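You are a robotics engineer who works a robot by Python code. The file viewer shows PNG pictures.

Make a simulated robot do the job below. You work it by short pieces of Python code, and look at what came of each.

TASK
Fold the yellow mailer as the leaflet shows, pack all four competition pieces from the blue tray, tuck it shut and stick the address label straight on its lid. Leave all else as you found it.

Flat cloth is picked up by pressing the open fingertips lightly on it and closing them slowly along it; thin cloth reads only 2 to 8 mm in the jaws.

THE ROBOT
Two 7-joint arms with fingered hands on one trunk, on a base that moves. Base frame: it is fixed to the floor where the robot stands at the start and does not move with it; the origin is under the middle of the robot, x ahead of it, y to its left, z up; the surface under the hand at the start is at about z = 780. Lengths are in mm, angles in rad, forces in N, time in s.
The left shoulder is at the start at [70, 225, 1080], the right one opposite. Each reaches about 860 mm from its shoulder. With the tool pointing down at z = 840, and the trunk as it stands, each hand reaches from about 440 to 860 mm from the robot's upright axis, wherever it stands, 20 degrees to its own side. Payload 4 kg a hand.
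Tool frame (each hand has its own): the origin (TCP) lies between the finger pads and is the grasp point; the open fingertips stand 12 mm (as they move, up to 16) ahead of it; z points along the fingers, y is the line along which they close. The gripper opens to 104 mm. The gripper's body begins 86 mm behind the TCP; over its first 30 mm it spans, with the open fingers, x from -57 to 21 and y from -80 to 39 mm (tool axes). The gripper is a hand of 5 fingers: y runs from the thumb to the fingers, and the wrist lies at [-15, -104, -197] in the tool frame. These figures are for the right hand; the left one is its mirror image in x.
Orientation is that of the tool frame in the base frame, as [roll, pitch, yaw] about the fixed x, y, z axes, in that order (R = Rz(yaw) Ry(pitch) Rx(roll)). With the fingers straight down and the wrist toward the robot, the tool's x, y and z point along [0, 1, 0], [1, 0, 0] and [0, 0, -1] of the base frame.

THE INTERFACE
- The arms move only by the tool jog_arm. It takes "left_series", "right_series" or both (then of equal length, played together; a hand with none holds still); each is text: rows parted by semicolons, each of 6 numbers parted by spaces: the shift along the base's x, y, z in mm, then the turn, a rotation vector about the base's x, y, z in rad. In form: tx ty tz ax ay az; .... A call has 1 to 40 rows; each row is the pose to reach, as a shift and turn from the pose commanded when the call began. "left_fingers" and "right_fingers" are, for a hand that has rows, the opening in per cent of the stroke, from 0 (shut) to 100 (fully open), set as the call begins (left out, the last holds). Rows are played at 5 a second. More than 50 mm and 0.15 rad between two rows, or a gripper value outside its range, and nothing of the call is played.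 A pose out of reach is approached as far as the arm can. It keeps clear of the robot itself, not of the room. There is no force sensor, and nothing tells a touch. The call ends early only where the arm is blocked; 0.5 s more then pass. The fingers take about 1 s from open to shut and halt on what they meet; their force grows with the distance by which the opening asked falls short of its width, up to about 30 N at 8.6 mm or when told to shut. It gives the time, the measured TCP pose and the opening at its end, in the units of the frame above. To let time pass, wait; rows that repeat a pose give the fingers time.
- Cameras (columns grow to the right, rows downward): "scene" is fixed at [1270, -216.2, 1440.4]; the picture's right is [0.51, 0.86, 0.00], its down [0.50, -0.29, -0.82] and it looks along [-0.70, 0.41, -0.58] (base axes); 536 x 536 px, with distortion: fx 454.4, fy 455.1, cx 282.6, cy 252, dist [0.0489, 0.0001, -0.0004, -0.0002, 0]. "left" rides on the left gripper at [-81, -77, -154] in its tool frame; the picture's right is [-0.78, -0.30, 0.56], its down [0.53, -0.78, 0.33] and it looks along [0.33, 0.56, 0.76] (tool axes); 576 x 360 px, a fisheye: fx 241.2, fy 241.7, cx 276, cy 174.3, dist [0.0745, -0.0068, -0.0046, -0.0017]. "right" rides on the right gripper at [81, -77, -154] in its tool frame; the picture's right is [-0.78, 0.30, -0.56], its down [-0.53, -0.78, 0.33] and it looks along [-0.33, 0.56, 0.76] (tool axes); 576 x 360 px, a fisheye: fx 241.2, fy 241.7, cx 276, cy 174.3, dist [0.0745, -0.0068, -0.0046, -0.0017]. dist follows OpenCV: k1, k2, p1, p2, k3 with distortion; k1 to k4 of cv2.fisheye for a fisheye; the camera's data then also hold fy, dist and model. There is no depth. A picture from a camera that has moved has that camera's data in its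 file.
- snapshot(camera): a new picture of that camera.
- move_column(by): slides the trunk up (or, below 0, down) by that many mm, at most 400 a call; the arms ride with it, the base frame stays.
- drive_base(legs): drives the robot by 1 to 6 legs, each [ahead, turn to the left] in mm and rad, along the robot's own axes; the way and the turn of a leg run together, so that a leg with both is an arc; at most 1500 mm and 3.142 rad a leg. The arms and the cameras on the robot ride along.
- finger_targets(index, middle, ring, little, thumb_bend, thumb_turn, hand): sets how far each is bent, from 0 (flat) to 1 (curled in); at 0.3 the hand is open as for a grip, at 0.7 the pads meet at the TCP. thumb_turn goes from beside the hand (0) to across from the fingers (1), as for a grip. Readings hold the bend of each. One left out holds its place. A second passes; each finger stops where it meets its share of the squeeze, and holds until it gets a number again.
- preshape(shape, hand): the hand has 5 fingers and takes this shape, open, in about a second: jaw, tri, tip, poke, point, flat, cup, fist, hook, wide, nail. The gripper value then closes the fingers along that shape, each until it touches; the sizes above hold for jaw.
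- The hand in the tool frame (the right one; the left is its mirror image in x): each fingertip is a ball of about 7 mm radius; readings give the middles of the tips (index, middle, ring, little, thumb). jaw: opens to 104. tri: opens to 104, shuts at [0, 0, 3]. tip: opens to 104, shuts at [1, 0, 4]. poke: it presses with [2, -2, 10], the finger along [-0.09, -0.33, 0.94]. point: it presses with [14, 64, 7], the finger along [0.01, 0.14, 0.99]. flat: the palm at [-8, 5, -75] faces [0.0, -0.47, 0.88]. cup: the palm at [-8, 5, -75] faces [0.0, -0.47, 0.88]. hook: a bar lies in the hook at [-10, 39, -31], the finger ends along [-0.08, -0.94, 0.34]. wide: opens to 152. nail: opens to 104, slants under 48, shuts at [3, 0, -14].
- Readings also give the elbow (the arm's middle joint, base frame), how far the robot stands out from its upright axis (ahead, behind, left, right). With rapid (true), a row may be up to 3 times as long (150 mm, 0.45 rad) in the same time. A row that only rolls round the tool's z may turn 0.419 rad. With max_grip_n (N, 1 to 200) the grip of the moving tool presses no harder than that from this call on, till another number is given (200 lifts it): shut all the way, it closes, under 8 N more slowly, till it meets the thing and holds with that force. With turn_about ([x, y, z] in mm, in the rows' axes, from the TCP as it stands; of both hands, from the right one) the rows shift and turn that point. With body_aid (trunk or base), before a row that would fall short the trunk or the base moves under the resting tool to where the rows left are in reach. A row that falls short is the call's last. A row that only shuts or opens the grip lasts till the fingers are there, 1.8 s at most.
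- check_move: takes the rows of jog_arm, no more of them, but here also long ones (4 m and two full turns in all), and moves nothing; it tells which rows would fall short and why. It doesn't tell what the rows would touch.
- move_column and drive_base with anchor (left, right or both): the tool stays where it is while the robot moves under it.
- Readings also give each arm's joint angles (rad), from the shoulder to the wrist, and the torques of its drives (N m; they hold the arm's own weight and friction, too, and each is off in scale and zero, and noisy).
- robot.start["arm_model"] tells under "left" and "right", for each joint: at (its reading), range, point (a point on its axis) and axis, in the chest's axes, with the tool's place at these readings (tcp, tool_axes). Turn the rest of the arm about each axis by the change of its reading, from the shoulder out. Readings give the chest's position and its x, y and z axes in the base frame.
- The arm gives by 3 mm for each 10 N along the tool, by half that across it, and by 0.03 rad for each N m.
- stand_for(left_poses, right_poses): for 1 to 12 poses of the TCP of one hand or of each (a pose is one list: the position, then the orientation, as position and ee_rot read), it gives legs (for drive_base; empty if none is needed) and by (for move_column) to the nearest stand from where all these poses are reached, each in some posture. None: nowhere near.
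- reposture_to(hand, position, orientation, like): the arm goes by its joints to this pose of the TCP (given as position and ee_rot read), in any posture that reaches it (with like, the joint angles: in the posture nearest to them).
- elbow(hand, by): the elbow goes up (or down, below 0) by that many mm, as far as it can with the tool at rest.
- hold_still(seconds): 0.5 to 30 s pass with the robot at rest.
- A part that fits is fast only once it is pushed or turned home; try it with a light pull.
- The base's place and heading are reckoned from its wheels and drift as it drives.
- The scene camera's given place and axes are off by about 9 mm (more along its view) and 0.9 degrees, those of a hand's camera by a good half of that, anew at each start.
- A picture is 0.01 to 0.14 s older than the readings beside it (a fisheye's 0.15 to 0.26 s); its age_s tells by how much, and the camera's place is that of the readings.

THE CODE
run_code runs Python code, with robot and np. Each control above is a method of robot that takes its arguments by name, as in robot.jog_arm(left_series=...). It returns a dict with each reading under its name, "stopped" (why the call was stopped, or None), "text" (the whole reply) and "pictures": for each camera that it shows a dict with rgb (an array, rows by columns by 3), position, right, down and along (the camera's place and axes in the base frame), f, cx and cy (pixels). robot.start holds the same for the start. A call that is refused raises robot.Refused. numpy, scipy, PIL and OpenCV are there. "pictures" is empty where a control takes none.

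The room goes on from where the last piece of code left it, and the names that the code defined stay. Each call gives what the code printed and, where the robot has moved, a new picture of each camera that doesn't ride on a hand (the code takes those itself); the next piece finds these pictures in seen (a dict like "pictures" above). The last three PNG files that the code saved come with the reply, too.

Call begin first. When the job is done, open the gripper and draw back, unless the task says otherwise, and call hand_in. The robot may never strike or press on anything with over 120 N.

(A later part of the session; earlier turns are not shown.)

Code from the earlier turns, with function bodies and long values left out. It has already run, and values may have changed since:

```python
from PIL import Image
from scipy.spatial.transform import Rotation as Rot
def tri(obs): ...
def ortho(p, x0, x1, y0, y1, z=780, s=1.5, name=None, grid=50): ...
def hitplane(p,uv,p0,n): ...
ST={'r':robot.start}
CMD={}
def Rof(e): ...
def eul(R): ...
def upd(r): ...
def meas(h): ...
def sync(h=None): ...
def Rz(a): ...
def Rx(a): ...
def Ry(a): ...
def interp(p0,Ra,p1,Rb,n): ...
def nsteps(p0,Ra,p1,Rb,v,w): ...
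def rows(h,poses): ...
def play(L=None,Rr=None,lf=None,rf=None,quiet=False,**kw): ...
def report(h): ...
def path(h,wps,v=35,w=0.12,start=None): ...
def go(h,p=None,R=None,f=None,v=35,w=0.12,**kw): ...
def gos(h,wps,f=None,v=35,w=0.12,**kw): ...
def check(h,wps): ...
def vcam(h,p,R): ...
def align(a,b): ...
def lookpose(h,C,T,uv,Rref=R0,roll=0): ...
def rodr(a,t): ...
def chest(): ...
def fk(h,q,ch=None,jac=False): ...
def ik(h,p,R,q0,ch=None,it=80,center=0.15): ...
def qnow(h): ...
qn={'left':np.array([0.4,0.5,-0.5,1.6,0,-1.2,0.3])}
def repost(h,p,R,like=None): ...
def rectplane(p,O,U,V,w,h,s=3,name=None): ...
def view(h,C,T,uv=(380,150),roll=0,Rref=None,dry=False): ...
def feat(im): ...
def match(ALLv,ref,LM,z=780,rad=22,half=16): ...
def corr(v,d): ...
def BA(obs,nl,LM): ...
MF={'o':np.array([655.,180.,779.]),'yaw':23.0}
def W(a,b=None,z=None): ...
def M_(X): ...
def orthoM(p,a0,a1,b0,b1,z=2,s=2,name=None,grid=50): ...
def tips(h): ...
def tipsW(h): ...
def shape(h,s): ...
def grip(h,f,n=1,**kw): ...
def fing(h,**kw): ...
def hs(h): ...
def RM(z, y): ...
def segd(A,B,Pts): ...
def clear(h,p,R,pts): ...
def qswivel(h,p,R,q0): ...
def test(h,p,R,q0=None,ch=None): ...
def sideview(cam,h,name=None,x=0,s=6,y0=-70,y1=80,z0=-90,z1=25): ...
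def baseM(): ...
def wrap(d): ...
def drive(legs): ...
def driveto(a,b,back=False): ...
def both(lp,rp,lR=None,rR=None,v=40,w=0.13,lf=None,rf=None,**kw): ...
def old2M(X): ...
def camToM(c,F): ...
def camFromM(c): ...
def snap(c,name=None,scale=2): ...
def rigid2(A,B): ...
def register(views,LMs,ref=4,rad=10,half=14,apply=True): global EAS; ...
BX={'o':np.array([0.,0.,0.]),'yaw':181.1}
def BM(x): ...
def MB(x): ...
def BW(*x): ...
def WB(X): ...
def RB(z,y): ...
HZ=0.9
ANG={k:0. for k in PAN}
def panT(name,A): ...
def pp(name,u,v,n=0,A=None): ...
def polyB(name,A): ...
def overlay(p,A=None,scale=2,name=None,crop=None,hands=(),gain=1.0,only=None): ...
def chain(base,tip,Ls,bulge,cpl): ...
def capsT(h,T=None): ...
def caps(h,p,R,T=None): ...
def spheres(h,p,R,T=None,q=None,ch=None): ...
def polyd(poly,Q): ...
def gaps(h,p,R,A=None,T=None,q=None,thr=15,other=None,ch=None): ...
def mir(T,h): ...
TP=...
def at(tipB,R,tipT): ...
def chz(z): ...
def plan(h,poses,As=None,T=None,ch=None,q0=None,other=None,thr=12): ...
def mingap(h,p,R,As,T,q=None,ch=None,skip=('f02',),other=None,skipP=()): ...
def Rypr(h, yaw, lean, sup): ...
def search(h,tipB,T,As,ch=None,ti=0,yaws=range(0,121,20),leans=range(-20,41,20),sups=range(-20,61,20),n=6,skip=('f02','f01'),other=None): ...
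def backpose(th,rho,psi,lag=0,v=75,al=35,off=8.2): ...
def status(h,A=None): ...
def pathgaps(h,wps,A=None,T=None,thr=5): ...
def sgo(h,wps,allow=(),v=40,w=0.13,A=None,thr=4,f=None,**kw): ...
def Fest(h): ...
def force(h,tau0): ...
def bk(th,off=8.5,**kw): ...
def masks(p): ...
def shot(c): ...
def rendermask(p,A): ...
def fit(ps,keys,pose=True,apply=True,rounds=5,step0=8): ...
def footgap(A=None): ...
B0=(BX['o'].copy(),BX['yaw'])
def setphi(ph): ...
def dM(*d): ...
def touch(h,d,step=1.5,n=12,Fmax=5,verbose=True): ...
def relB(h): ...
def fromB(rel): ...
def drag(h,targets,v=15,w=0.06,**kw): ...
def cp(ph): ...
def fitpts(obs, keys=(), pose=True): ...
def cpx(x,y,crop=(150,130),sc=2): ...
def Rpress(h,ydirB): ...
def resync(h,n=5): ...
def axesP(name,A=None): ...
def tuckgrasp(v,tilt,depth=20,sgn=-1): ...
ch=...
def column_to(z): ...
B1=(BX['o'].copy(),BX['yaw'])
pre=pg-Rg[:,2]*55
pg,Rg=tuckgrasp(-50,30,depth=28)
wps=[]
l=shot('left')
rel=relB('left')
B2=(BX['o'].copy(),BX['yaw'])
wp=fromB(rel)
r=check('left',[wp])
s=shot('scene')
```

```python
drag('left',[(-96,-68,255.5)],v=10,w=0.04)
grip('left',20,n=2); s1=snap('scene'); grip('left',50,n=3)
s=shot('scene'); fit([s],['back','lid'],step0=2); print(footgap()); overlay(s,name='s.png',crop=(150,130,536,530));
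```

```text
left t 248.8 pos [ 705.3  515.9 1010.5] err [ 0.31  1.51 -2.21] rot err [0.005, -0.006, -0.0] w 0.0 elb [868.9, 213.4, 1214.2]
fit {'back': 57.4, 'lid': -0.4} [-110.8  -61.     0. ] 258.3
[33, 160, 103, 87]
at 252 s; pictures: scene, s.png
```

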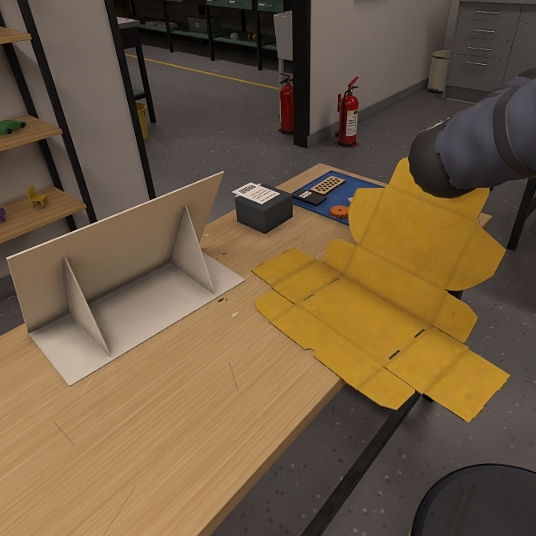

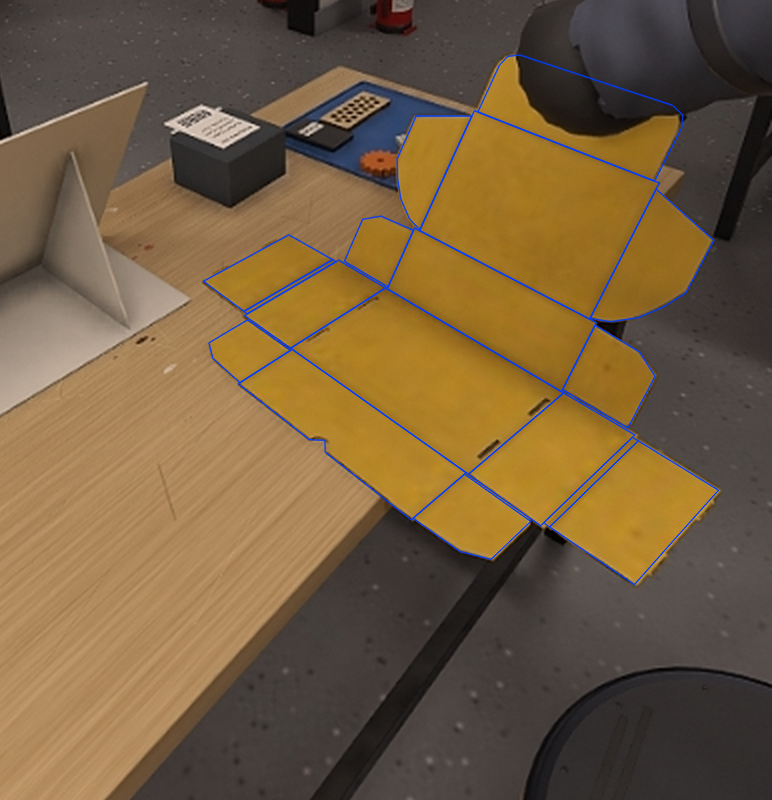

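```python
go('left',CMD['left'][0]-CMD['left'][1][:,2]*60)
sgo('left',[(CMD['left'][0]+dM(60,150,40),None),(W(-80,150,380),Rypr('left',70,20,10))])
ch=chz(1200); TPL=mir([[1.9,0.5,3.6],[-8.1,-3.9,-46.8],[-25.5,-6.6,-55.3],[-37.1,-8,-61.1],[5.7,-3.1,-41.3]],'left'); TP['poke']=mir(TPL,'left').tolist()
for tipB in [(-10,40,9),(-25,40,9)]:
    search('left',tipB,TPL,[{'back':130}],ch,yaws=(60,75,90,105),leans=(25,35,45),sups=(-10,0,15))
def pushback(th,rho=88,v=30,off=8.5,yaw=15):
    t=np.radians(th); r=np.array([np.cos(t),0,np.sin(t)]); n=np.array([-np.sin(t),0,np.cos(t)])
    t2=np.radians(np.interp(th,[50,90,130],[85,95,130])); n2=np.array([-np.sin(t2),0,np.cos(t2)]); vv=np.array([0,1.,0]); y=np.radians(yaw)
    return at(np.array([77.5,v,HZ])+rho*r-off*n,RB(n2*np.cos(y)+vv*np.sin(y),vv),TP['poke'][0])
ths=[52,57,70,90,110,128]
plan('right',[pushback(t) for t in ths],[{'back':max(t,57)} for t in ths],TP['poke'],ch);
```

```text
left t 253.1 pos [ 721.4  528.3 1034.7] err [-13.78 -12.73 -22.49] rot err [0.003, -0.002, -0.002] w 51.2 elb [846.1, 220.0, 1245.6]
NOT MOVED, gaps {'tuck': ('f02', 2.1)}
Traceback (most recent call last):
  File "code58", line 3, in <module>
    sgo('left',[(CMD['left'][0]+dM(60,150,40),None),(W(-80,150,380),Rypr('left',70,20,10))])
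    ~~~^^^^^^^^^^^^^^^^^^^^^^^^^^^^^^^^^^^^^^^^^^^^^^^^^^^^^^^^^^^^^^^^^^^^^^^^^^^^^^^^^^^^^
  File "code41", line 13, in sgo
    if g: print('NOT MOVED, gaps',g); raise RuntimeError('gap')
                                      ^^^^^^^^^^^^^^^^^^^^^^^^^
RuntimeError: gap
at 253 s; pictures: scene
```

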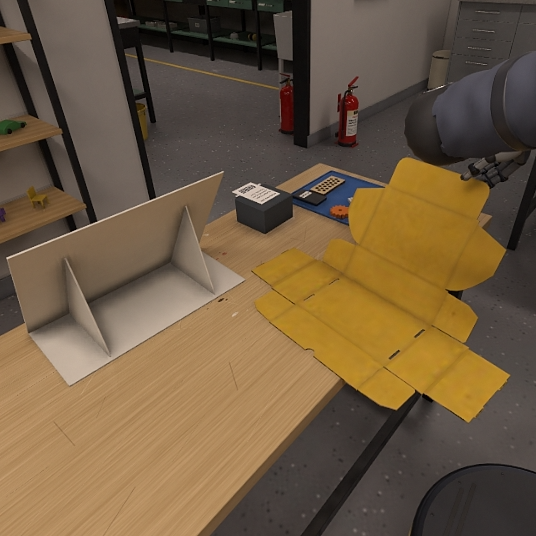

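```python
print(ST['r']['text'][:900])
status('left')
```

```text
t: 253.1
left_position: [721.4, 528.3, 1034.7]
left_ee_rot: [-2.537, -0.441, 2.844]
left_width: 51.2
left_shape: jaw
left_bend: [0.5, 0.5, 0.5, 0.5, 0.5, 1.0]
left_fingertips: [[-5.8, 32.8, 3.7], [10.7, 33.1, 3.8], [27.1, 33.2, 0.2], [42.9, 35.3, -12.7], [-0.2, -34.0, 2.3]]
left_joint angles: [1.054, -0.318, -1.695, 1.499, 0.681, -1.388, -0.342]
left_joint torques: [9.56, -7.27, 6.44, 3.15, -0.51, 0.56, 0.03]
left_elbow: [846.1, 220.0, 1245.6]
left hand out of reach, approached as far as the arm can: row 2 (row 2: the arm would meet the robot's body; short by 29.0 mm and 0.0 rad)
right_position: [546.1, 728.4, 1318.1]
right_ee_rot: [2.793, -0.001, -1.255]
right_width: 95.9
right_shape: point
right_bend: [0.29, 1.0, 1.0, 1.0, 0.99, 0.87]
right_fingertips: [[12.2, 62.9, -0.2], [-9.6, -6.9, -57.4], [-23.2, -10.0, -61.9], [-37.6, -10.8, -66.4], [18.1, 30.8, -27.9]]
right_joint angles: [-0.61
left tipB [256.7 -73.3 233.3] thumbB [202.4 -62.5 271.1] q [ 1.05 -0.32 -1.7   1.5   0.68 -1.39 -0.34] elb [-247.   57.  466.] {}
at 253 s; pictures: none, as the robot has not moved
```

```python
def play(L=None,Rr=None,lf=None,rf=None,quiet=False,**kw):
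    n=max(len(L or []),len(Rr or []))
    if L and len(L)<n: L=L+[L[-1]]*(n-len(L))
    if Rr and len(Rr)<n: Rr=Rr+[Rr[-1]]*(n-len(Rr))
    for i in range(0,n,40):
        a=dict(kw)
        if L: a['left_series']=rows('left',L[i:i+40])
        if Rr: a['right_series']=rows('right',Rr[i:i+40])
        if i==0:
            if lf is not None: a['left_fingers']=lf
            if rf is not None: a['right_fingers']=rf
        r=upd(robot.jog_arm(**a))
        bad=[l for l in r['text'].split('\n') if 'out of reach' in l or 'blocked' in l]
        if r['stopped'] or bad:
            print('STOPPED',r['stopped'],bad)
            if L: sync('left')
            if Rr: sync('right')
            raise RuntimeError('stopped')
        if L: CMD['left']=L[i:i+40][-1]
        if Rr: CMD['right']=Rr[i:i+40][-1]
    if not quiet:
        for h,s_ in (('left',L),('right',Rr)):
            if s_: report(h)
    return r
sync('left')
sgo('left',[(CMD['left'][0]+dM(20,-5,55),None)])
sgo('left',[(CMD['left'][0]+dM(60,150,20),None),(W(-80,150,380),Rypr('left',70,20,10))])
resync('left')
ch=chz(1200); TPL=mir([[1.9,0.5,3.6],[-8.1,-3.9,-46.8],[-25.5,-6.6,-55.3],[-37.1,-8,-61.1],[5.7,-3.1,-41.3]],'left'); TP['poke']=mir(TPL,'left').tolist()
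for tipB in [(-10,40,9),(-25,40,9)]:
    search('left',tipB,TPL,[{'back':130}],ch,yaws=(60,75,90,105),leans=(25,35,45),sups=(-10,0,15))
def pushback(th,rho=88,v=30,off=8.5,yaw=15):
    t=np.radians(th); r=np.array([np.cos(t),0,np.sin(t)]); n=np.array([-np.sin(t),0,np.cos(t)])
    t2=np.radians(np.interp(th,[50,90,130],[85,95,130])); n2=np.array([-np.sin(t2),0,np.cos(t2)]); vv=np.array([0,1.,0]); y=np.radians(yaw)
    return at(np.array([77.5,v,HZ])+rho*r-off*n,RB(n2*np.cos(y)+vv*np.sin(y),vv),TP['poke'][0])
ths=[52,57,70,90,110,128]
plan('right',[pushback(t) for t in ths],[{'back':max(t,57)} for t in ths],TP['poke'],ch);
```

```text
left t 253.9 pos [ 701.3  528.9 1090.6] err [0.47 2.02 0.9 ] rot err [0.002, -0.002, -0.003] w 51.2 elb [828.3, 223.7, 1283.0]
left t 257.5 pos [ 716.1   79.4 1158. ] err [ 0.07 -0.45 -1.3 ] rot err [0.001, -0.003, -0.005] w 51.2 elb [1084.8, -113.6, 1287.5]
resync left [-0.59  0.19 -1.12] [-4.93 -2.27 -5.04]
[(np.float64(7.2), 75, 35, 15, np.float64(0.7)), (np.float64(7.2), 60, 35, 15, np.float64(0.81)), (np.float64(5.8), 90, 35, 15, np.float64(0.58)), (np.float64(2.0), 90, 35, 0, np.float64(0.74)), (np.float64(1.9), 90, 45, 15, np.float64(0.5)), (np.float64(1.9), 75, 45, 15, np.float64(0.65))]
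[(np.float64(14.8), 90, 35, 15, np.float64(0.58)), (np.float64(14.8), 75, 35, 15, np.float64(0.72)), (np.float64(14.8), 60, 35, 15, np.float64(0.83)), (np.float64(13.5), 90, 35, 0, np.float64(0.75)), (np.float64(12.0), 105, 35, -10, np.float64(0.73)), (np.float64(11.8), 105, 35, 0, np.float64(0.58))]
0 e0 m0.77 elb [-506. -507.  180.] wr [-293. -333.   35.] {'back': ('f02', 9.6), 'lid': ('f02', 7.9), 'table': ('palm', -6.6)}
1 e0 m0.73 elb [-509. -505.  178.] wr [-292. -328.   44.] {'back': ('f02', 3.8), 'lid': ('f02', 0.3), 'table': ('palm', 0.6)}
2 e0 m0.66 elb [-519. -493.  168.] wr [-289. -312.   64.] {'back': ('f02', 3.8), 'lid': ('f02', 0.3)}
3 e0 m0.59 elb [-558. -423.  128.] wr [-283. -284.   87.] {'back': ('f02', 3.8), 'lid': ('f02', 0.3)}
4 e0 m0.45 elb [-580. -296.  100.] wr [-275. -247.  135.] {'back': ('f02', 3.8), 'lid': ('f02', 0.3)}
5 e0 m0.42 elb [-556. -290.   95.] wr [-266. -204.  166.] {'back': ('f02', 3.8), 'lid': ('f02', 0.3)}
at 260 s; pictures: scene
```

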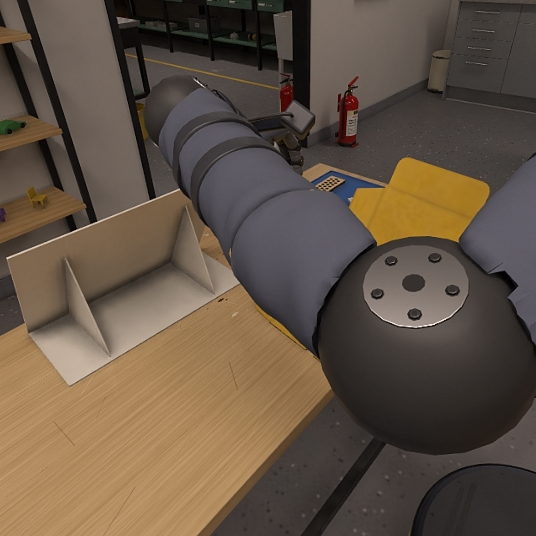

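```python
shape('left','poke'); shape('right','poke')
column_to(1200)
def pin(h,tipB,R,F=9,pre=None,verbose=False):
    T0=tips(h)[0]; u,v=tipB[:2]
    sgo(h,(pre or [])+[at((u,v,60),R,T0),at((u,v,15),R,T0)],thr=2)
    PINT[h]=Fest(h)[1]
    go(h,CMD[h][0]-[0,0,6+F*0.7],v=4,quiet=True)
    for k in range(4):
        f=force(h,PINT[h])[2]
        if f>F-1.5: break
        go(h,CMD[h][0]-[0,0,min(3,(F-f)*0.9)],quiet=True)
    print('pin',h,'F',force(h,PINT[h]),'tip',WB(tipsW(h)[0]))
PINT={}
pin('left',(-18,40),Rypr('left',75,35,15),F=12)
def pb(th,off=8.5): return pushback(th,rho=np.interp(th,[57,70,95],[108,104,88]),off=off)
p0,Rr0=pb(57,off=22)
dB=lambda *d: Rz(MF['yaw']+BX['yaw'])@np.array(d,float)
sgo('right',[(p0+dB(170,0,130),Rr0),(p0+dB(150,0,10),Rr0),(p0,Rr0)],thr=2)
status('right'); status('left')
s=shot('scene'); overlay(s,name='s.png',crop=(150,100,536,500));
```

```text
column [1126.8, 431.4, 1204.1] None [array([-0.8, -0.5,  1.6]), array([1.3, 0.8, 0.9])]
left t 268.4 pos [641.2 264.  795.9] err [ 0.69 -1.03  0.09] rot err [0.006, -0.004, 0.008] w 0.0 elb [989.2, 14.9, 966.7]
pin left F [-2.3   2.22 12.93] tip [-17.68  40.41   9.59]
right t 274.4 pos [634.8 444.6 855.8] err [ 0.39  0.64 -0.91] rot err [0.004, 0.006, -0.001] w 0.0 elb [1061.8, 712.7, 893.0]
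right tipB [155.7  27.9  79.1] thumbB [197.5  13.5  80.5] q [-0.38  0.19  0.08  1.8   2.12 -0.49 -0.33] elb [-604. -345.  114.] {}
left tipB [-17.5  40.8   9.8] thumbB [-47.7  34.8  40.8] q [ 0.65  0.39 -0.94  1.1   2.14 -0.98 -1.44] elb [-323.  285.  181.] {'floor': ('f02', 0.7), 'table': ('f02', 2.5)}
at 274 s; pictures: scene, s.png
```

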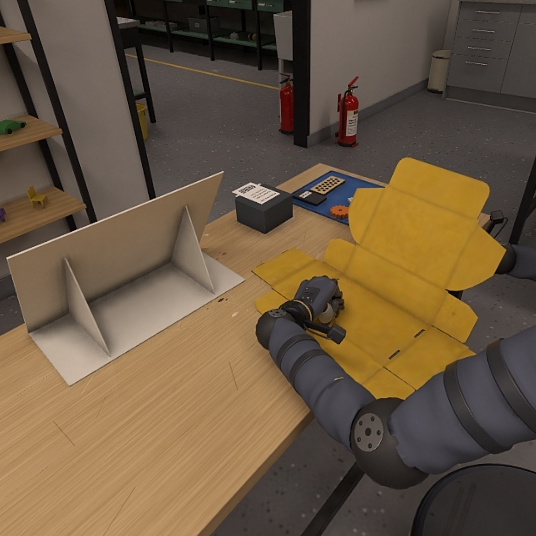

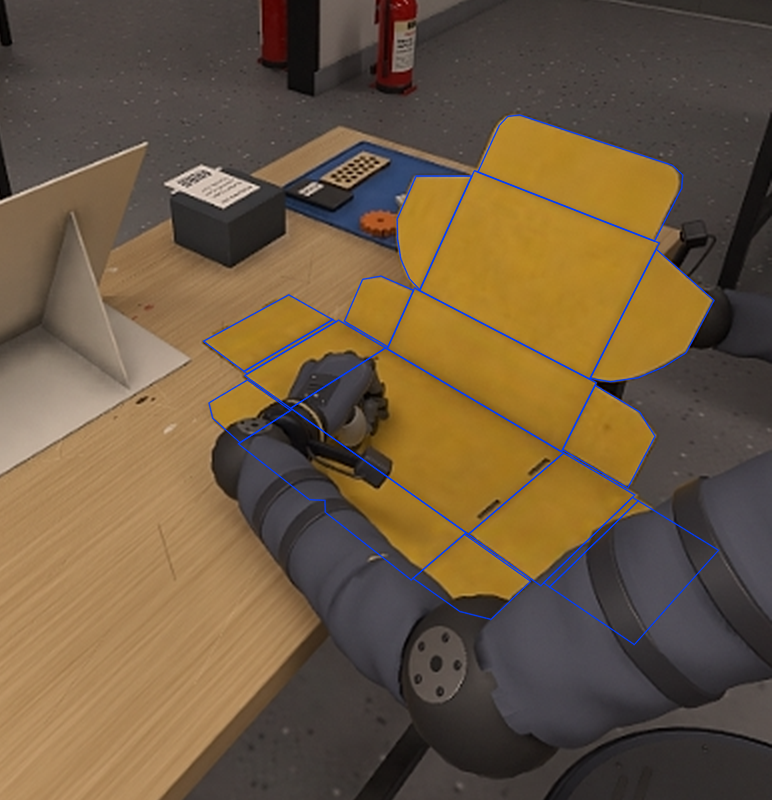

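```python
CR=(150,100,536,500)
play(Rr=[pb(t) for t in np.arange(57,127,4)]+[pb(126)]*5); print(force('left',PINT['left']))
ANG['back']=124; s=shot('scene'); fit([s],['back','lid'],step0=2); s1=overlay(s,crop=CR)
play(Rr=[pb(t) for t in np.arange(122,69,-5)]); upd(robot.hold_still(seconds=1))
ANG['back']=90; s=shot('scene'); fit([s],['back','lid'],step0=4); s2=overlay(s,crop=CR)
Image.fromarray(np.hstack([s1,s2])).save('s.png')
```

```text
right t 279.5 pos [649.4 323.3 860.1] err [1.69 0.14 3.25] rot err [-0.0, 0.001, 0.004] w 0.0 elb [831.8, 788.0, 962.7]
[-0.83  2.05 10.27]
fit {'back': 126.0, 'lid': -1.1} [-110.8  -62.8    0. ] 258.5
right t 282.9 pos [638.7 409.6 874.1] err [1.16 1.21 0.7 ] rot err [0.002, 0.004, -0.001] w 0.0 elb [1044.4, 722.4, 894.1]
fit {'back': 85.2, 'lid': -0.6} [-110.2  -62.8    0. ] 258.3
at 284 s; pictures: scene, s.png
```

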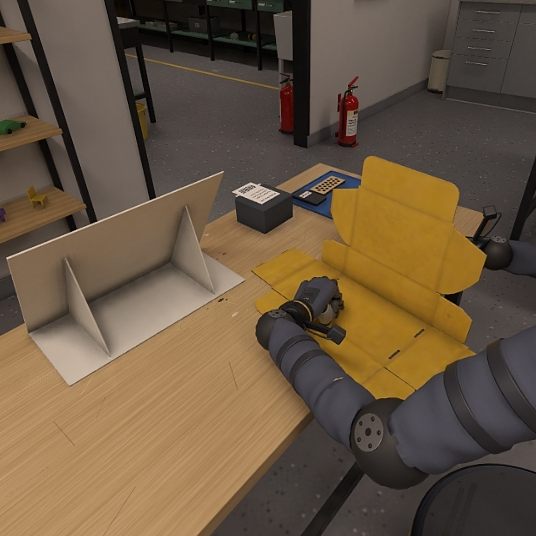

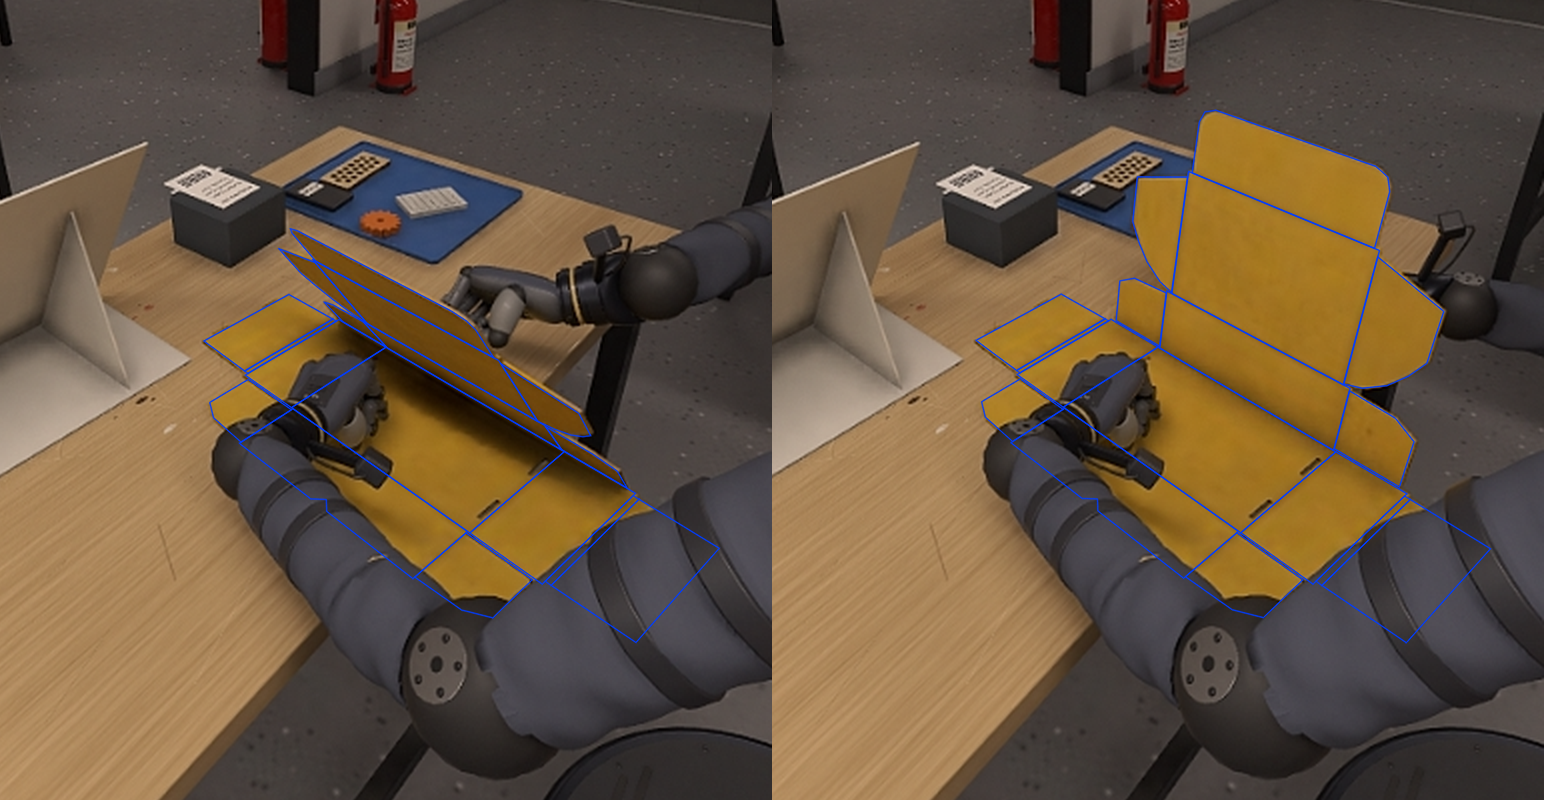

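```python
play(Rr=[pb(t) for t in np.arange(76,131,5)]+[pb(131)]*5+[pb(t) for t in np.arange(126,69,-5)]); upd(robot.hold_still(seconds=1))
s=shot('scene'); fit([s],['back','lid'],step0=2)
B2=(BX['o'].copy(),BX['yaw']); print(B2)
ph0=B2[1]-B0[1]
CP=np.array([(ph0,B2[0][0],B2[0][1]),(90,-120,-85),(110,-120,-90),(130,-110,-80),(150,-105,-60),(177.5,-115,-45)])
for z in (1330,1400):
  ch=chz(z); q=qn['right']
  for ph in (ph0,100,130,155,173.3):
    setphi(ph); q=plan('right',[tuckgrasp(-20,15,28,sgn=1)],None,TP['jaw0'],ch,q); print('   ',q,footgap())
BX['o'],BX['yaw']=B2[0].copy(),B2[1]
```

```text
right t 290.1 pos [636.6 411.9 873.8] err [-0.67  1.68  0.52] rot err [0.008, 0.003, 0.001] w 0.0 elb [926.9, 836.5, 960.4]
fit {'back': 93.2, 'lid': -0.6} [-112.8  -58.8    0. ] 258.2
(array([-112.75,  -58.75,    0.  ]), 258.20000000000005)
0 e0 m0.30 elb [-308. -476.  370.] wr [-201. -203.  474.] {'tuck': ('f12', -1.2)}
    [ 0.77  0.7  -0.94  2.21  0.96 -1.31 -0.21] [32, 171, 106, 87]
0 e0 m0.49 elb [-310. -508.  408.] wr [-141. -256.  474.] {'tuck': ('f12', -1.2)}
    [ 0.87  0.83 -0.96  2.03  1.43 -1.21 -0.86] [16, 208, 132, 50]
0 e0 m0.60 elb [-254. -462.  433.] wr [ -44. -236.  474.] {'tuck': ('f02', -1.2)}
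    [ 1.09  0.66 -1.12  1.63  1.77 -1.41 -1.52] [33, 211, 256, 37]
0 e0 m0.42 elb [-202. -389.  471.] wr [  19. -171.  474.] {'tuck': ('f02', -1.2)}
    [ 1.29  0.42 -1.35  1.26  1.94 -1.58 -1.99] [130, 156, 311, 143]
0 e0 m0.30 elb [-182. -330.  497.] wr [  42. -115.  474.] {'tuck': ('f12', -1.2)}
    [ 1.4   0.24 -1.51  1.04  2.03 -1.71 -2.31] [202, 89, 301, 209]
0 e0 m0.39 elb [-339. -474.  409.] wr [-201. -203.  474.] {'tuck': ('f12', -1.2)}
    [ 0.6   0.69 -0.96  2.13  0.82 -1.18 -0.3 ] [32, 171, 106, 87]
0 e0 m0.57 elb [-327. -503.  451.] wr [-141. -256.  474.] {'tuck': ('f12', -1.2)}
    [ 0.74  0.81 -1.01  1.95  1.34 -1.1  -0.96] [16, 208, 132, 50]
0 e0 m0.66 elb [-266. -453.  470.] wr [ -44. -236.  474.] {'tuck': ('f02', -1.2)}
    [ 0.96  0.63 -1.12  1.55  1.68 -1.35 -1.63] [33, 211, 256, 37]
0 e0 m0.47 elb [-211. -377.  502.] wr [  19. -171.  474.] {'tuck': ('f02', -1.2)}
    [ 1.16  0.38 -1.33  1.18  1.84 -1.54 -2.08] [130, 156, 311, 143]
0 e0 m0.34 elb [-190. -316.  525.] wr [  42. -115.  474.] {'tuck': ('f12', -1.2)}
    [ 1.27  0.2  -1.48  0.94  1.91 -1.67 -2.4 ] [202, 89, 301, 209]
at 291 s; pictures: scene
```

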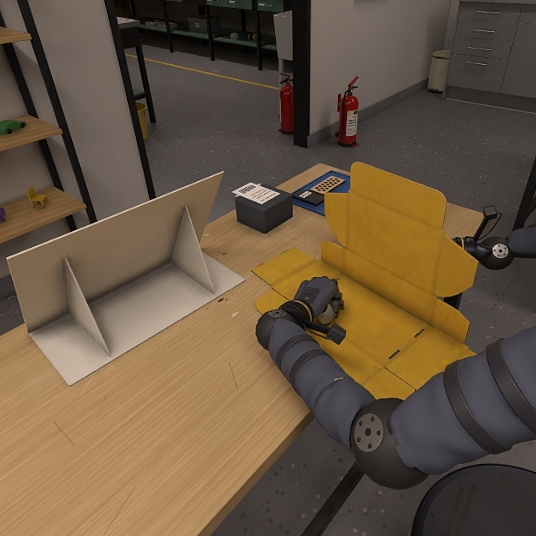

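```python
go('left',CMD['left'][0]+[0,0,50]+dB(-20,0,0))
sgo('left',[(W(-100,330,200),Rypr('left',30,20,0))])
sgo('right',[(CMD['right'][0]+dB(120,0,60),None),(W(-170,-400,300),Rypr('right',60,10,10))])
column_to(1330)
shape('right','jaw'); grip('right',55)
s=shot('scene'); fit([s],['back','lid'],step0=2); B2=(BX['o'].copy(),BX['yaw'])
pg,Rg=tuckgrasp(-15,12,28,sgn=1); pre=pg-Rg[:,2]*60
sgo('right',[(pre+dB(60,0,20),Rg),(pre,Rg)])
sgo('right',[(pg,Rg)],v=20)
grip('right',0,n=3,max_grip_n=25); hs('right')
s=shot('scene'); fit([s],['back','lid'],step0=2); overlay(s,name='s.png',crop=CR,hands=['right']);
```

```text
left t 292.0 pos [641.8 246.  832.5] err [-0.87  0.86  1.09] rot err [0.002, -0.003, 0.009] w 0.0 elb [999.3, -0.8, 978.4]
left t 294.4 pos [792.8 -85.1 982.7] err [2.17 0.08 3.4 ] rot err [-0.0, 0.005, 0.003] w 0.0 elb [1246.6, -114.0, 1224.0]
right t 299.2 pos [ 631.8  633.  1080.2] err [0.   2.24 0.9 ] rot err [-0.002, 0.0, 0.006] w 0.0 elb [858.7, 824.4, 1429.1]
column [1125.7, 430.6, 1330.2] None [array([-0.3, -0.5,  2.2]), array([ 1.6,  0.5, -0.5])]
fit {'back': 93.2, 'lid': -0.6} [-112.8  -58.8    0. ] 258.2
right t 308.0 pos [ 704.4  353.5 1113.6] err [0.98 0.99 1.1 ] rot err [-0.003, 0.004, -0.0] w 57.4 elb [721.6, 724.6, 1156.5]
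right t 309.3 pos [ 691.   355.8 1055. ] err [0.28 1.96 1.13] rot err [-0.003, 0.004, -0.0] w 57.4 elb [749.2, 739.2, 1137.8]
right jaw 0.0 [0.7, 0.72, 0.71, 0.72, 0.68, 1.0] [[6.7, 1.9, 3.5], [-9.3, 2.4, 2.1], [-28.6, 1.2, 1.4], [-42.5, -0.1, -12.8], [1.0, -9.4, 3.2]]
fit {'back': 91.2, 'lid': 1.4} [-113.8  -60.6    0. ] 255.8
at 312 s; pictures: scene, s.png
```

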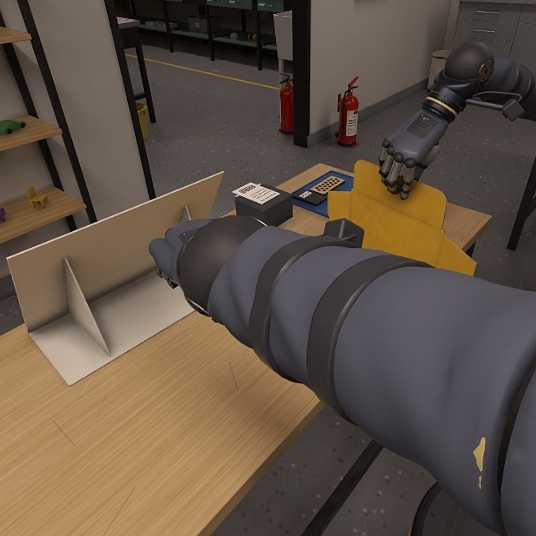

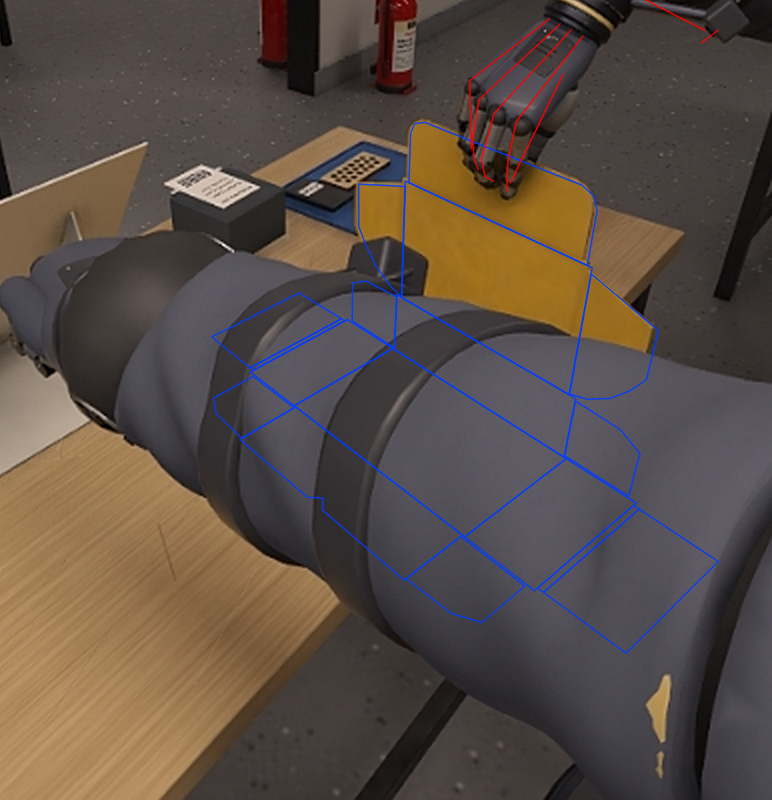

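```python
PARKL=(W(-200,520,110),Rypr('left',0,30,10))
sgo('left',[PARKL])
try: r=upd(robot.elbow(hand='left',by=-100)); print(M_(r['left_elbow']))
except robot.Refused as e: print(e)
s=shot('scene'); fit([s],['back','lid'],step0=2)
drag('right',[cp(90),cp(105)],v=10,w=0.04)
s=shot('scene'); fit([s],['back','lid'],step0=2); print(footgap()); overlay(s,name='s.png',crop=CR);
```

```text
NOT MOVED left hand would fall short: row 1 (row 1: joint 3, 5 at its end (1 is at the shoulder); short by 151.0 mm and 0.244 rad; another posture of the arm reaches the last pose; with body_aid the robot looks for a place from which the rows are in reach)
left fingertips at the last pose, as now bent (base frame): [[942.0, -233.0, 890.0], [974.0, -243.0, 929.0], [985.0, -258.0, 931.0], [993.0, -269.0, 934.
Traceback (most recent call last):
  File "code65", line 3, in <module>
    sgo('left',[PARKL])
    ~~~^^^^^^^^^^^^^^^^
  File "code41", line 15, in sgo
    if 'fall short' in r['text']: print('NOT MOVED',r['text'][:400]); raise RuntimeError('reach')
                                                                      ^^^^^^^^^^^^^^^^^^^^^^^^^^^
RuntimeError: reach
at 312 s; pictures: scene
```

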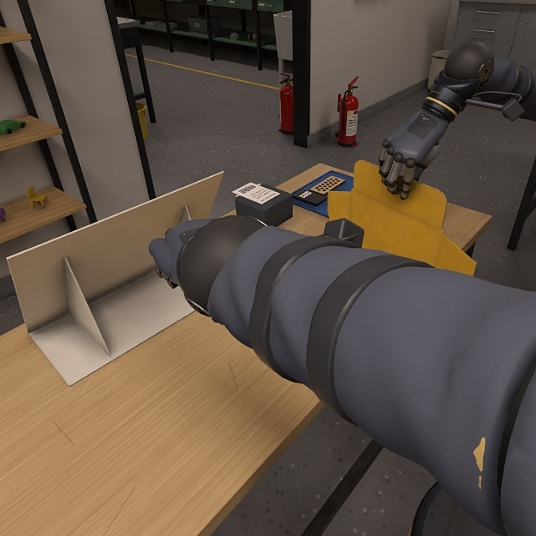

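```python
print(qnow('left'),M_(ST['r']['left_elbow']))
def goodq(h,p,R,seeds=None):
    best=None
    for q0 in (seeds or [qn[h],np.array([0.3,0.4,-0.3,1.6,0.3,-1.0,0.3]),np.array([0.6,0.5,-0.8,1.5,1.2,-1.0,-0.5])]):
        q,e,pts,m=ik(h,p,R,q0)
        if e<1 and (best is None or m>best[1]): best=(q,m,pts)
    return best
q,m,pts=goodq('left',*CMD['left']); print(q,m,M_(pts[3]))
q,m,pts=goodq('left',*PARKL); print(q,m,M_(pts[3]))
for k in range(2):
    r=upd(robot.elbow(hand='left',by=-200)); print(qnow('left'),M_(r['left_elbow']))
```

```text
[ 0.55  1.67 -0.85  1.98  2.09 -0.32 -0.65] [-524.96  499.63  573.1 ]
[-0.23  1.14  0.32  1.97  1.55 -0.84 -0.41] 0.5403629687239178 [-537.46  471.69  420.18]
[-0.32  0.53  0.71  1.3   1.8  -0.93 -1.3 ] 0.8341374377568644 [-593.86  346.29  285.01]
[ 2.32  1.7  -2.48  1.98  1.82 -0.5  -0.47] [-535.03  498.07  522.9 ]
[ 2.32  1.7  -2.48  1.98  1.82 -0.5  -0.47] [-535.03  498.07  522.9 ]
at 316 s; pictures: scene
```

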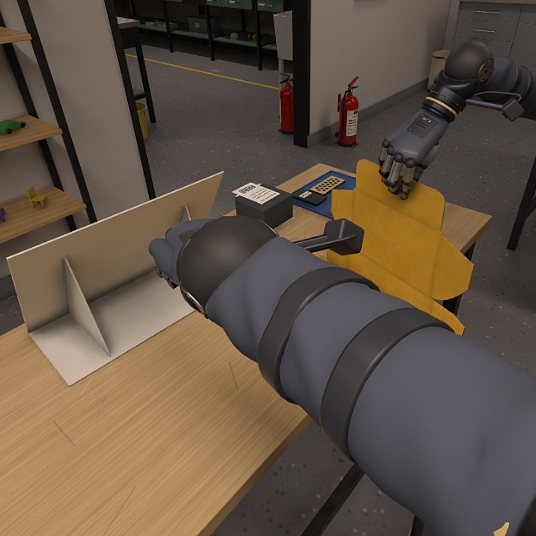

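```python
p,R=W(-150,420,300),Rypr('left',10,30,10)
q,m,pts=goodq('left',p,R,[np.array([0.3,0.4,-0.3,1.6,0.3,-1.0,0.3])]); print(q,m,M_(pts[3]))
repost('left',p,R,q)
sgo('left',[PARKL]); print(qnow('left'))
s=shot('scene'); fit([s],['back','lid'],step0=2); overlay(s,name='s.png',crop=CR);
```

```text
[-0.41  0.73  0.73  1.9   1.6  -0.94 -0.59] 0.6146386121589837 [-604.55  397.5   326.27]
left [867.1, -154.2, 1079.4] [-0.407, 0.716, 0.73, 1.899, 1.592, -0.951, -0.6] [1291.4, 9.7, 1105.1]
left t 322.9 pos [ 946.2 -235.5  886.1] err [ 1.79 -0.49 -3.2 ] rot err [-0.0, 0.005, -0.003] w 0.0 elb [1255.0, 54.7, 1054.6]
[-0.28  0.5   0.75  1.29  1.75 -0.97 -1.3 ]
fit {'back': 91.2, 'lid': 0.1} [-104.8  -61.6    0. ] 252.0
at 323 s; pictures: scene, s.png
```

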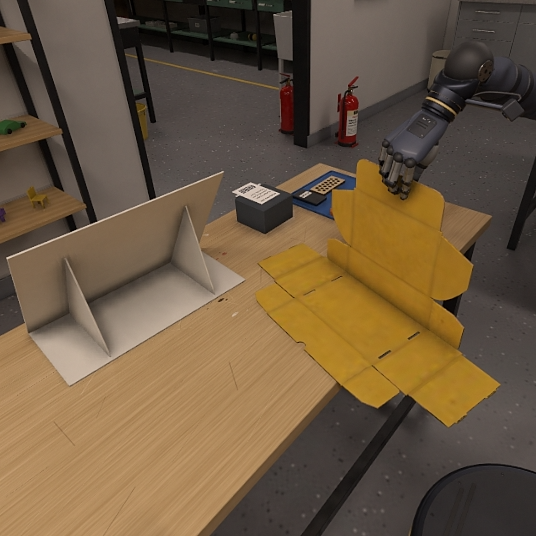

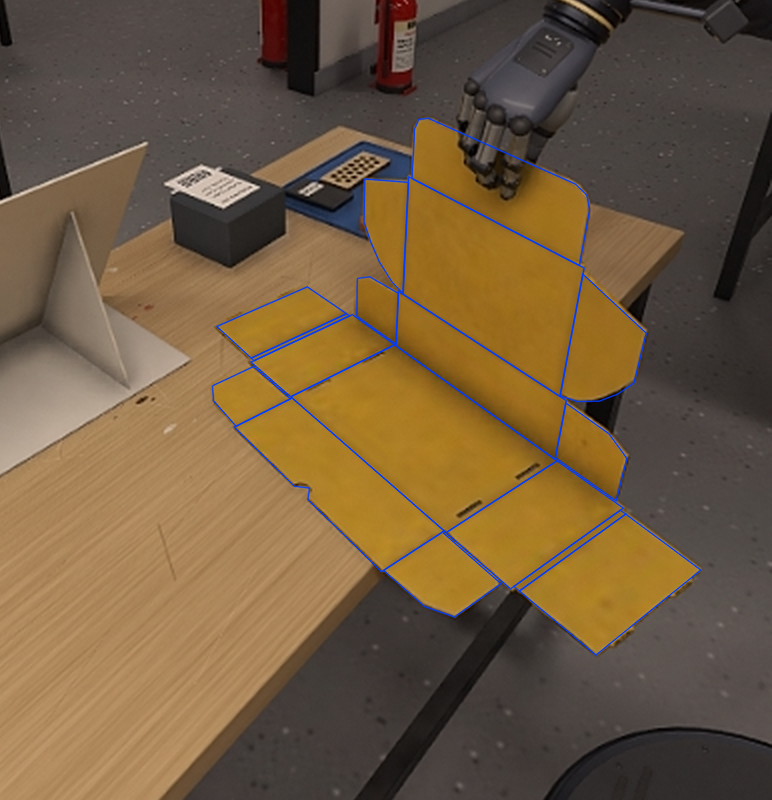

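```python
CP[:,1]=[-112,-128,-128,-115,-108,-115]
for phs in ([80,92],[105,118],[130,150],[174]):
    drag('right',[cp(x) for x in phs],v=10,w=0.04,quiet=True)
    s=shot('scene'); fit([s],['back'],step0=2); print(footgap())
    if min(footgap())<6: break
overlay(s,name='s.png',crop=CR);
```

```text
fit {'back': 89.4} [-126.2  -73.5    0. ] 273.8
[16, 206, 119, 63]
fit {'back': 89.4} [-124.8  -86.     0. ] 301.3
[17, 224, 221, 61]
fit {'back': 92.4} [-96.6 -68.    0. ] 332.6
[97, 159, 295, 112]
fit {'back': 93.5} [-109.1  -45.9    0. ] 356.1
[198, 83, 296, 205]
at 334 s; pictures: scene, s.png
```

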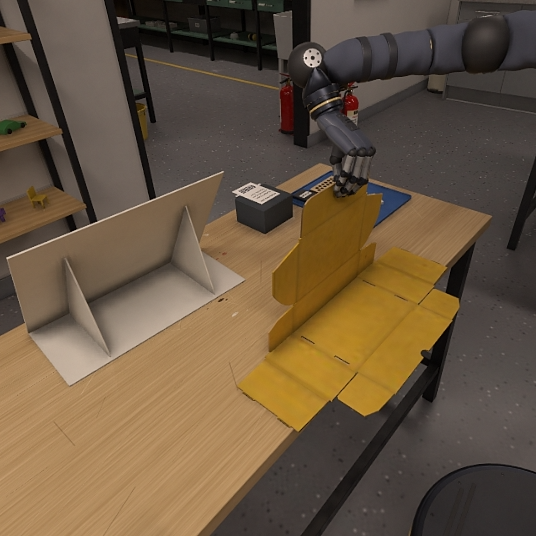

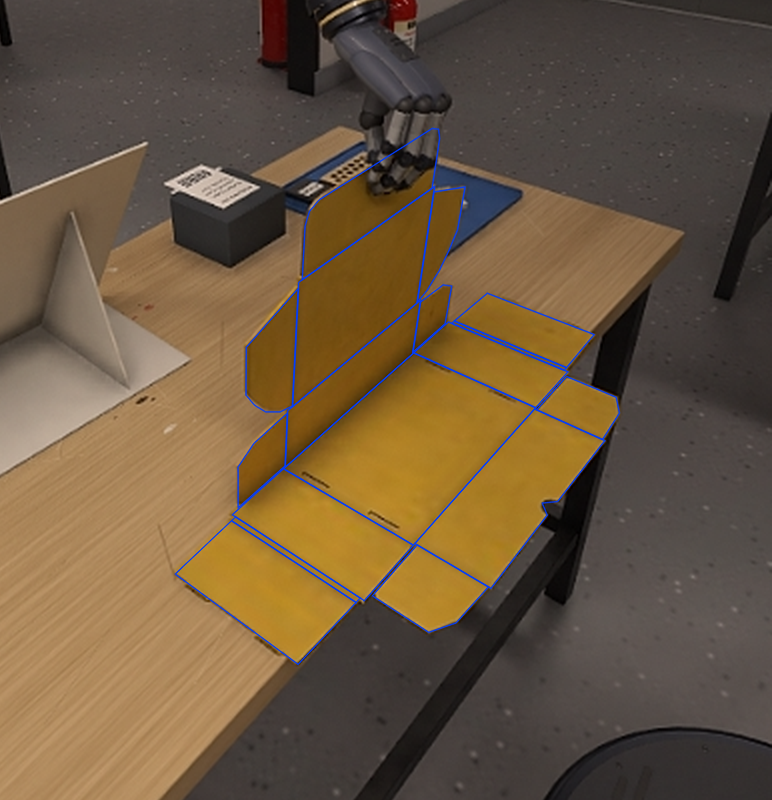

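```python
drag('right',[(-133,-45,356)],v=8,quiet=True)
grip('right',20,n=2); grip('right',55,n=2)
go('right',CMD['right'][0]-CMD['right'][1][:,2]*55,quiet=True)
sgo('right',[(CMD['right'][0]+dM(-20,-200,10),None),(W(-120,-400,300),Rypr('right',70,20,10))])
s=shot('scene'); fit([s],['back','lid'],step0=2); overlay(s,name='s.png',crop=CR); print(qnow('right'))
def vsearch(h,keys,T,ti=0,R0_=None,ch=None,other=None,skip=('f02',),cap=12,lam=6,iters=250,seed=0,off=None,skipP=()):
    # keys: list of (tip in box frame, [angle dicts])
    rng=np.random.default_rng(seed); cp_,cR=ch or chest(); sh=cp_+cR@np.array([70,225 if h=='left' else -225,0.]); out=[]; Rp=R0_
    for tipB,As in keys:
        def sc(R):
            p,_=at(tipB,R,T[ti]); g=mingap(h,p,R,As,T,skip=skip,other=other,skipP=skipP)
            wr=p+R@np.array([15 if h=='left' else -15,-104,-197.]); d=wr-sh; L=np.linalg.norm(d); ax=R@np.array([0,0.6,0.8])
            bend=np.degrees(np.arccos(ax@d/L))
            return min(g,cap)-lam*np.linalg.norm(Rot.from_matrix(R@Rp.T).as_rotvec())-0.3*max(0,bend-80)-0.2*max(0,L-610)-0.2*max(0,300-L),g
        best=Rp; bs,bg=sc(Rp)
        for k in range(iters):
            if bg>=cap and k==0 and bs>=cap-1e-6: break
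            R=Rot.from_rotvec(rng.normal(size=3)*(0.35 if k<iters*0.4 else 0.12 if k<iters*0.8 else 0.04)).as_matrix()@best; s_,g=sc(R)
            if s_>bs: best,bs,bg=R,s_,g
        Rm=Rz(MF['yaw']+BX['yaw']).T@best
        print(np.round(tipB),'gap',round(bg,1),'z',Rm[:,2].round(2),'y',Rm[:,1].round(2),'turn',round(np.degrees(np.linalg.norm(Rot.from_matrix(best@Rp.T).as_rotvec()))))
        out.append((np.array(tipB,float),best)); Rp=best
    return out
def AA(**kw): A=dict(ANG); A.update(kw); return A
ch=chz(1200)
PL=vsearch('left',[((5,25,9),[AA(front=t) for t in (60,90,110,132)])],TPL,R0_=Rypr('left',80,25,15),ch=ch,skip=('f02','f01'))
ppin=at(PL[0][0],PL[0][1],TPL[0]); qL=plan('left',[ppin],[AA(front=132)],TPL,ch)
def frontpose(th,rho=60,psi=25,lag=0,v=-50,al=38,off=8.5):
    t=np.radians(th); r=np.array([-np.cos(t),0,np.sin(t)]); n=np.array([np.sin(t),0,np.cos(t)])
    t2=np.radians(th-lag); r2=np.array([-np.cos(t2),0,np.sin(t2)]); n2=np.array([np.sin(t2),0,np.cos(t2)])
    l=np.array([0,1.,0]); ps=np.radians(psi); l2=l*np.cos(ps)+r2*np.sin(ps); y2=l*np.sin(ps)-r2*np.cos(ps)
    R=RB(np.cos(np.radians(al))*l2+np.sin(np.radians(al))*n2,y2)
    return at(np.array([-77.5,v,HZ])+rho*r-off*n,R,TP['point'][0])
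FK_=[(0,60,25),(30,60,25),(60,60,25),(90,60,25,10),(132,60,25,25)]
plan('right',[frontpose(*x) for x in FK_],[AA(front=x[0]) for x in FK_],TP['point'],ch,other=spheres('left',*ppin,TPL,qL,ch));
```

```text
right t 343.0 pos [ 583.4  617.3 1079.3] err [-0.84  1.98  0.  ] rot err [0.001, -0.003, 0.002] w 56.7 elb [813.5, 900.5, 1317.4]
fit {'back': 93.5, 'lid': -0.9} [-119.8  -45.4    0. ] 355.8
[ 1.34  1.41 -1.64  1.54 -0.52  1.12  1.68]
[ 5 25  9] gap 9.0 z [ 0.06  0.37 -0.93] y [-0.01 -0.93 -0.37] turn 52
0 e0 m0.57 elb [-276.  260.  214.] wr [-106.    1.  235.] {'floor': ('f02', -0.1), 'front': ('t1', 9.0), 'back': ('palm', 11.7), 'lid': ('fore', 8.6), 'tuck': ('fore', 8.0), 'table': ('f02', 1.7)}
0 e0 m0.33 elb [-557. -287.   95.] wr [-368. -274. -151.] {'front': ('f02', 0.3)}
1 e0 m0.38 elb [-669. -277.  135.] wr [-423. -270.  -54.] {'front': ('f02', 0.3)}
2 e0 m0.41 elb [-707. -332.  165.] wr [-423. -270.   57.] {'front': ('f02', 0.3)}
3 e0 m0.28 elb [-645. -431.  163.] wr [-380. -273.  127.] {'front': ('f02', 0.3)}
4 e0 m0.29 elb [-591. -262.  102.] wr [-291. -279.  182.] {'front': ('f02', 0.3), 'hand': ('f02', 'palm', 23.3)}
at 343 s; pictures: scene, s.png
```

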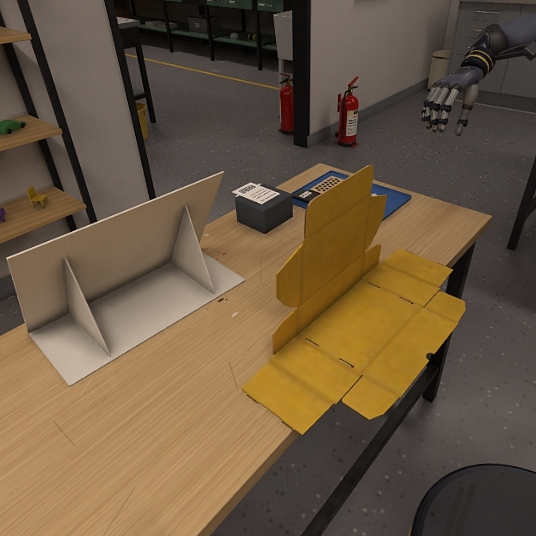

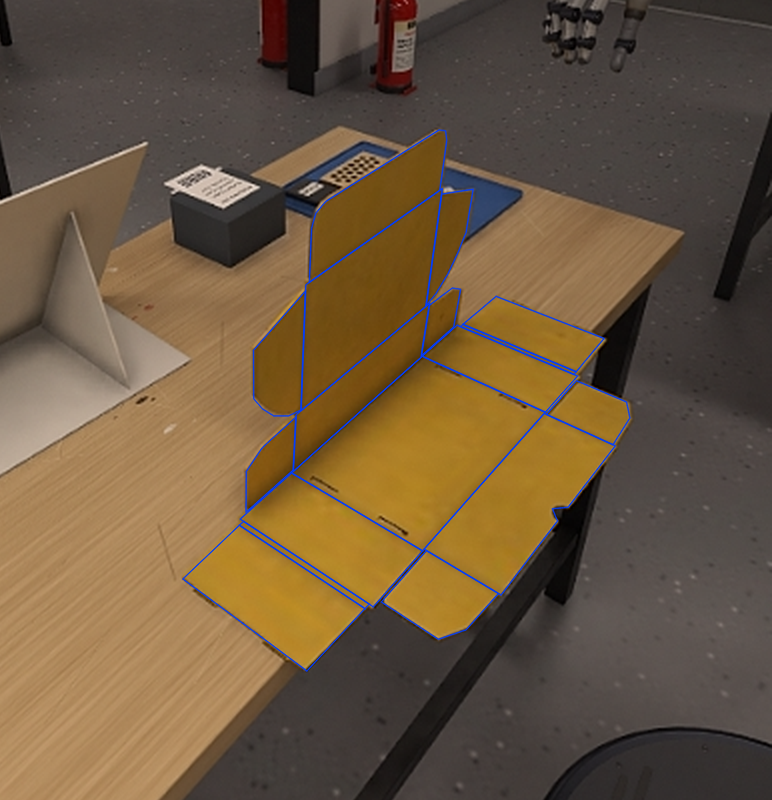

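```python
for tipB in [(5,30,9),(15,30,9),(25,30,9)]:
    search('left',tipB,TPL,[AA(front=t) for t in (70,100,132)],ch,yaws=(60,70,80,90),leans=(5,15,25),sups=(-10,0,15,30),n=4)
p,R=W(-200,-450,280),Rypr('right',50,40,30)
q,m,pts=goodq('right',p,R); print(q,m,M_(pts[3]))
repost('right',p,R,q)
```

```text
[(np.float64(0.2), 90, 5, 0, np.float64(0.84))]
[]
[(np.float64(0.2), 90, 25, -10, np.float64(0.99))]
[-0.18  0.85  0.43  1.39  2.27 -1.67 -1.16] 0.333389717229172 [-515.57 -533.58  343.59]
right [645.0, 686.2, 1060.1] [-0.19, 0.86, 0.424, 1.4, 2.286, -1.663, -1.164] [919.3, 865.9, 1122.0]
at 348 s; pictures: scene
```

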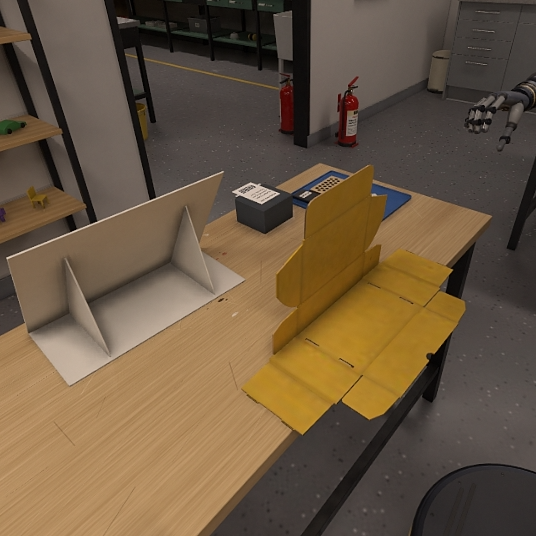

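```python
As=[AA(front=t) for t in (70,100,132)]
oth=spheres('right',*frontpose(132,60,25,25),TP['point'])
for tipB in [(15,60,9),(25,60,9),(35,60,9)]:
    o=search('left',tipB,TPL,As,ch,yaws=(0,20,40,60,75),leans=(-5,5,15),sups=(-15,0,15),n=5,other=oth)
for y,l,s_ in [(90,15,0),(20,5,0)]:
    print(gaps('left',*at((20,60,9),Rypr('left',y,l,s_),TPL[0]),AA(front=132),TPL,None,15,oth))
```

```text
[]
[]
[]
{'floor': ('f02', -0.1), 'front': ('t0', 13.6), 'back': ('f30', -3.3), 'lid': ('palm', -13.5), 'wingP': ('palm', -2.2), 'table': ('f02', 1.7)}
{'floor': ('f02', -0.1), 'front': ('t1', -9.2), 'back': ('f10', 6.3), 'lid': ('palm', 1.8), 'wingP': ('palm', 5.9), 'table': ('f02', 1.7)}
at 348 s; pictures: none, as the robot has not moved
```

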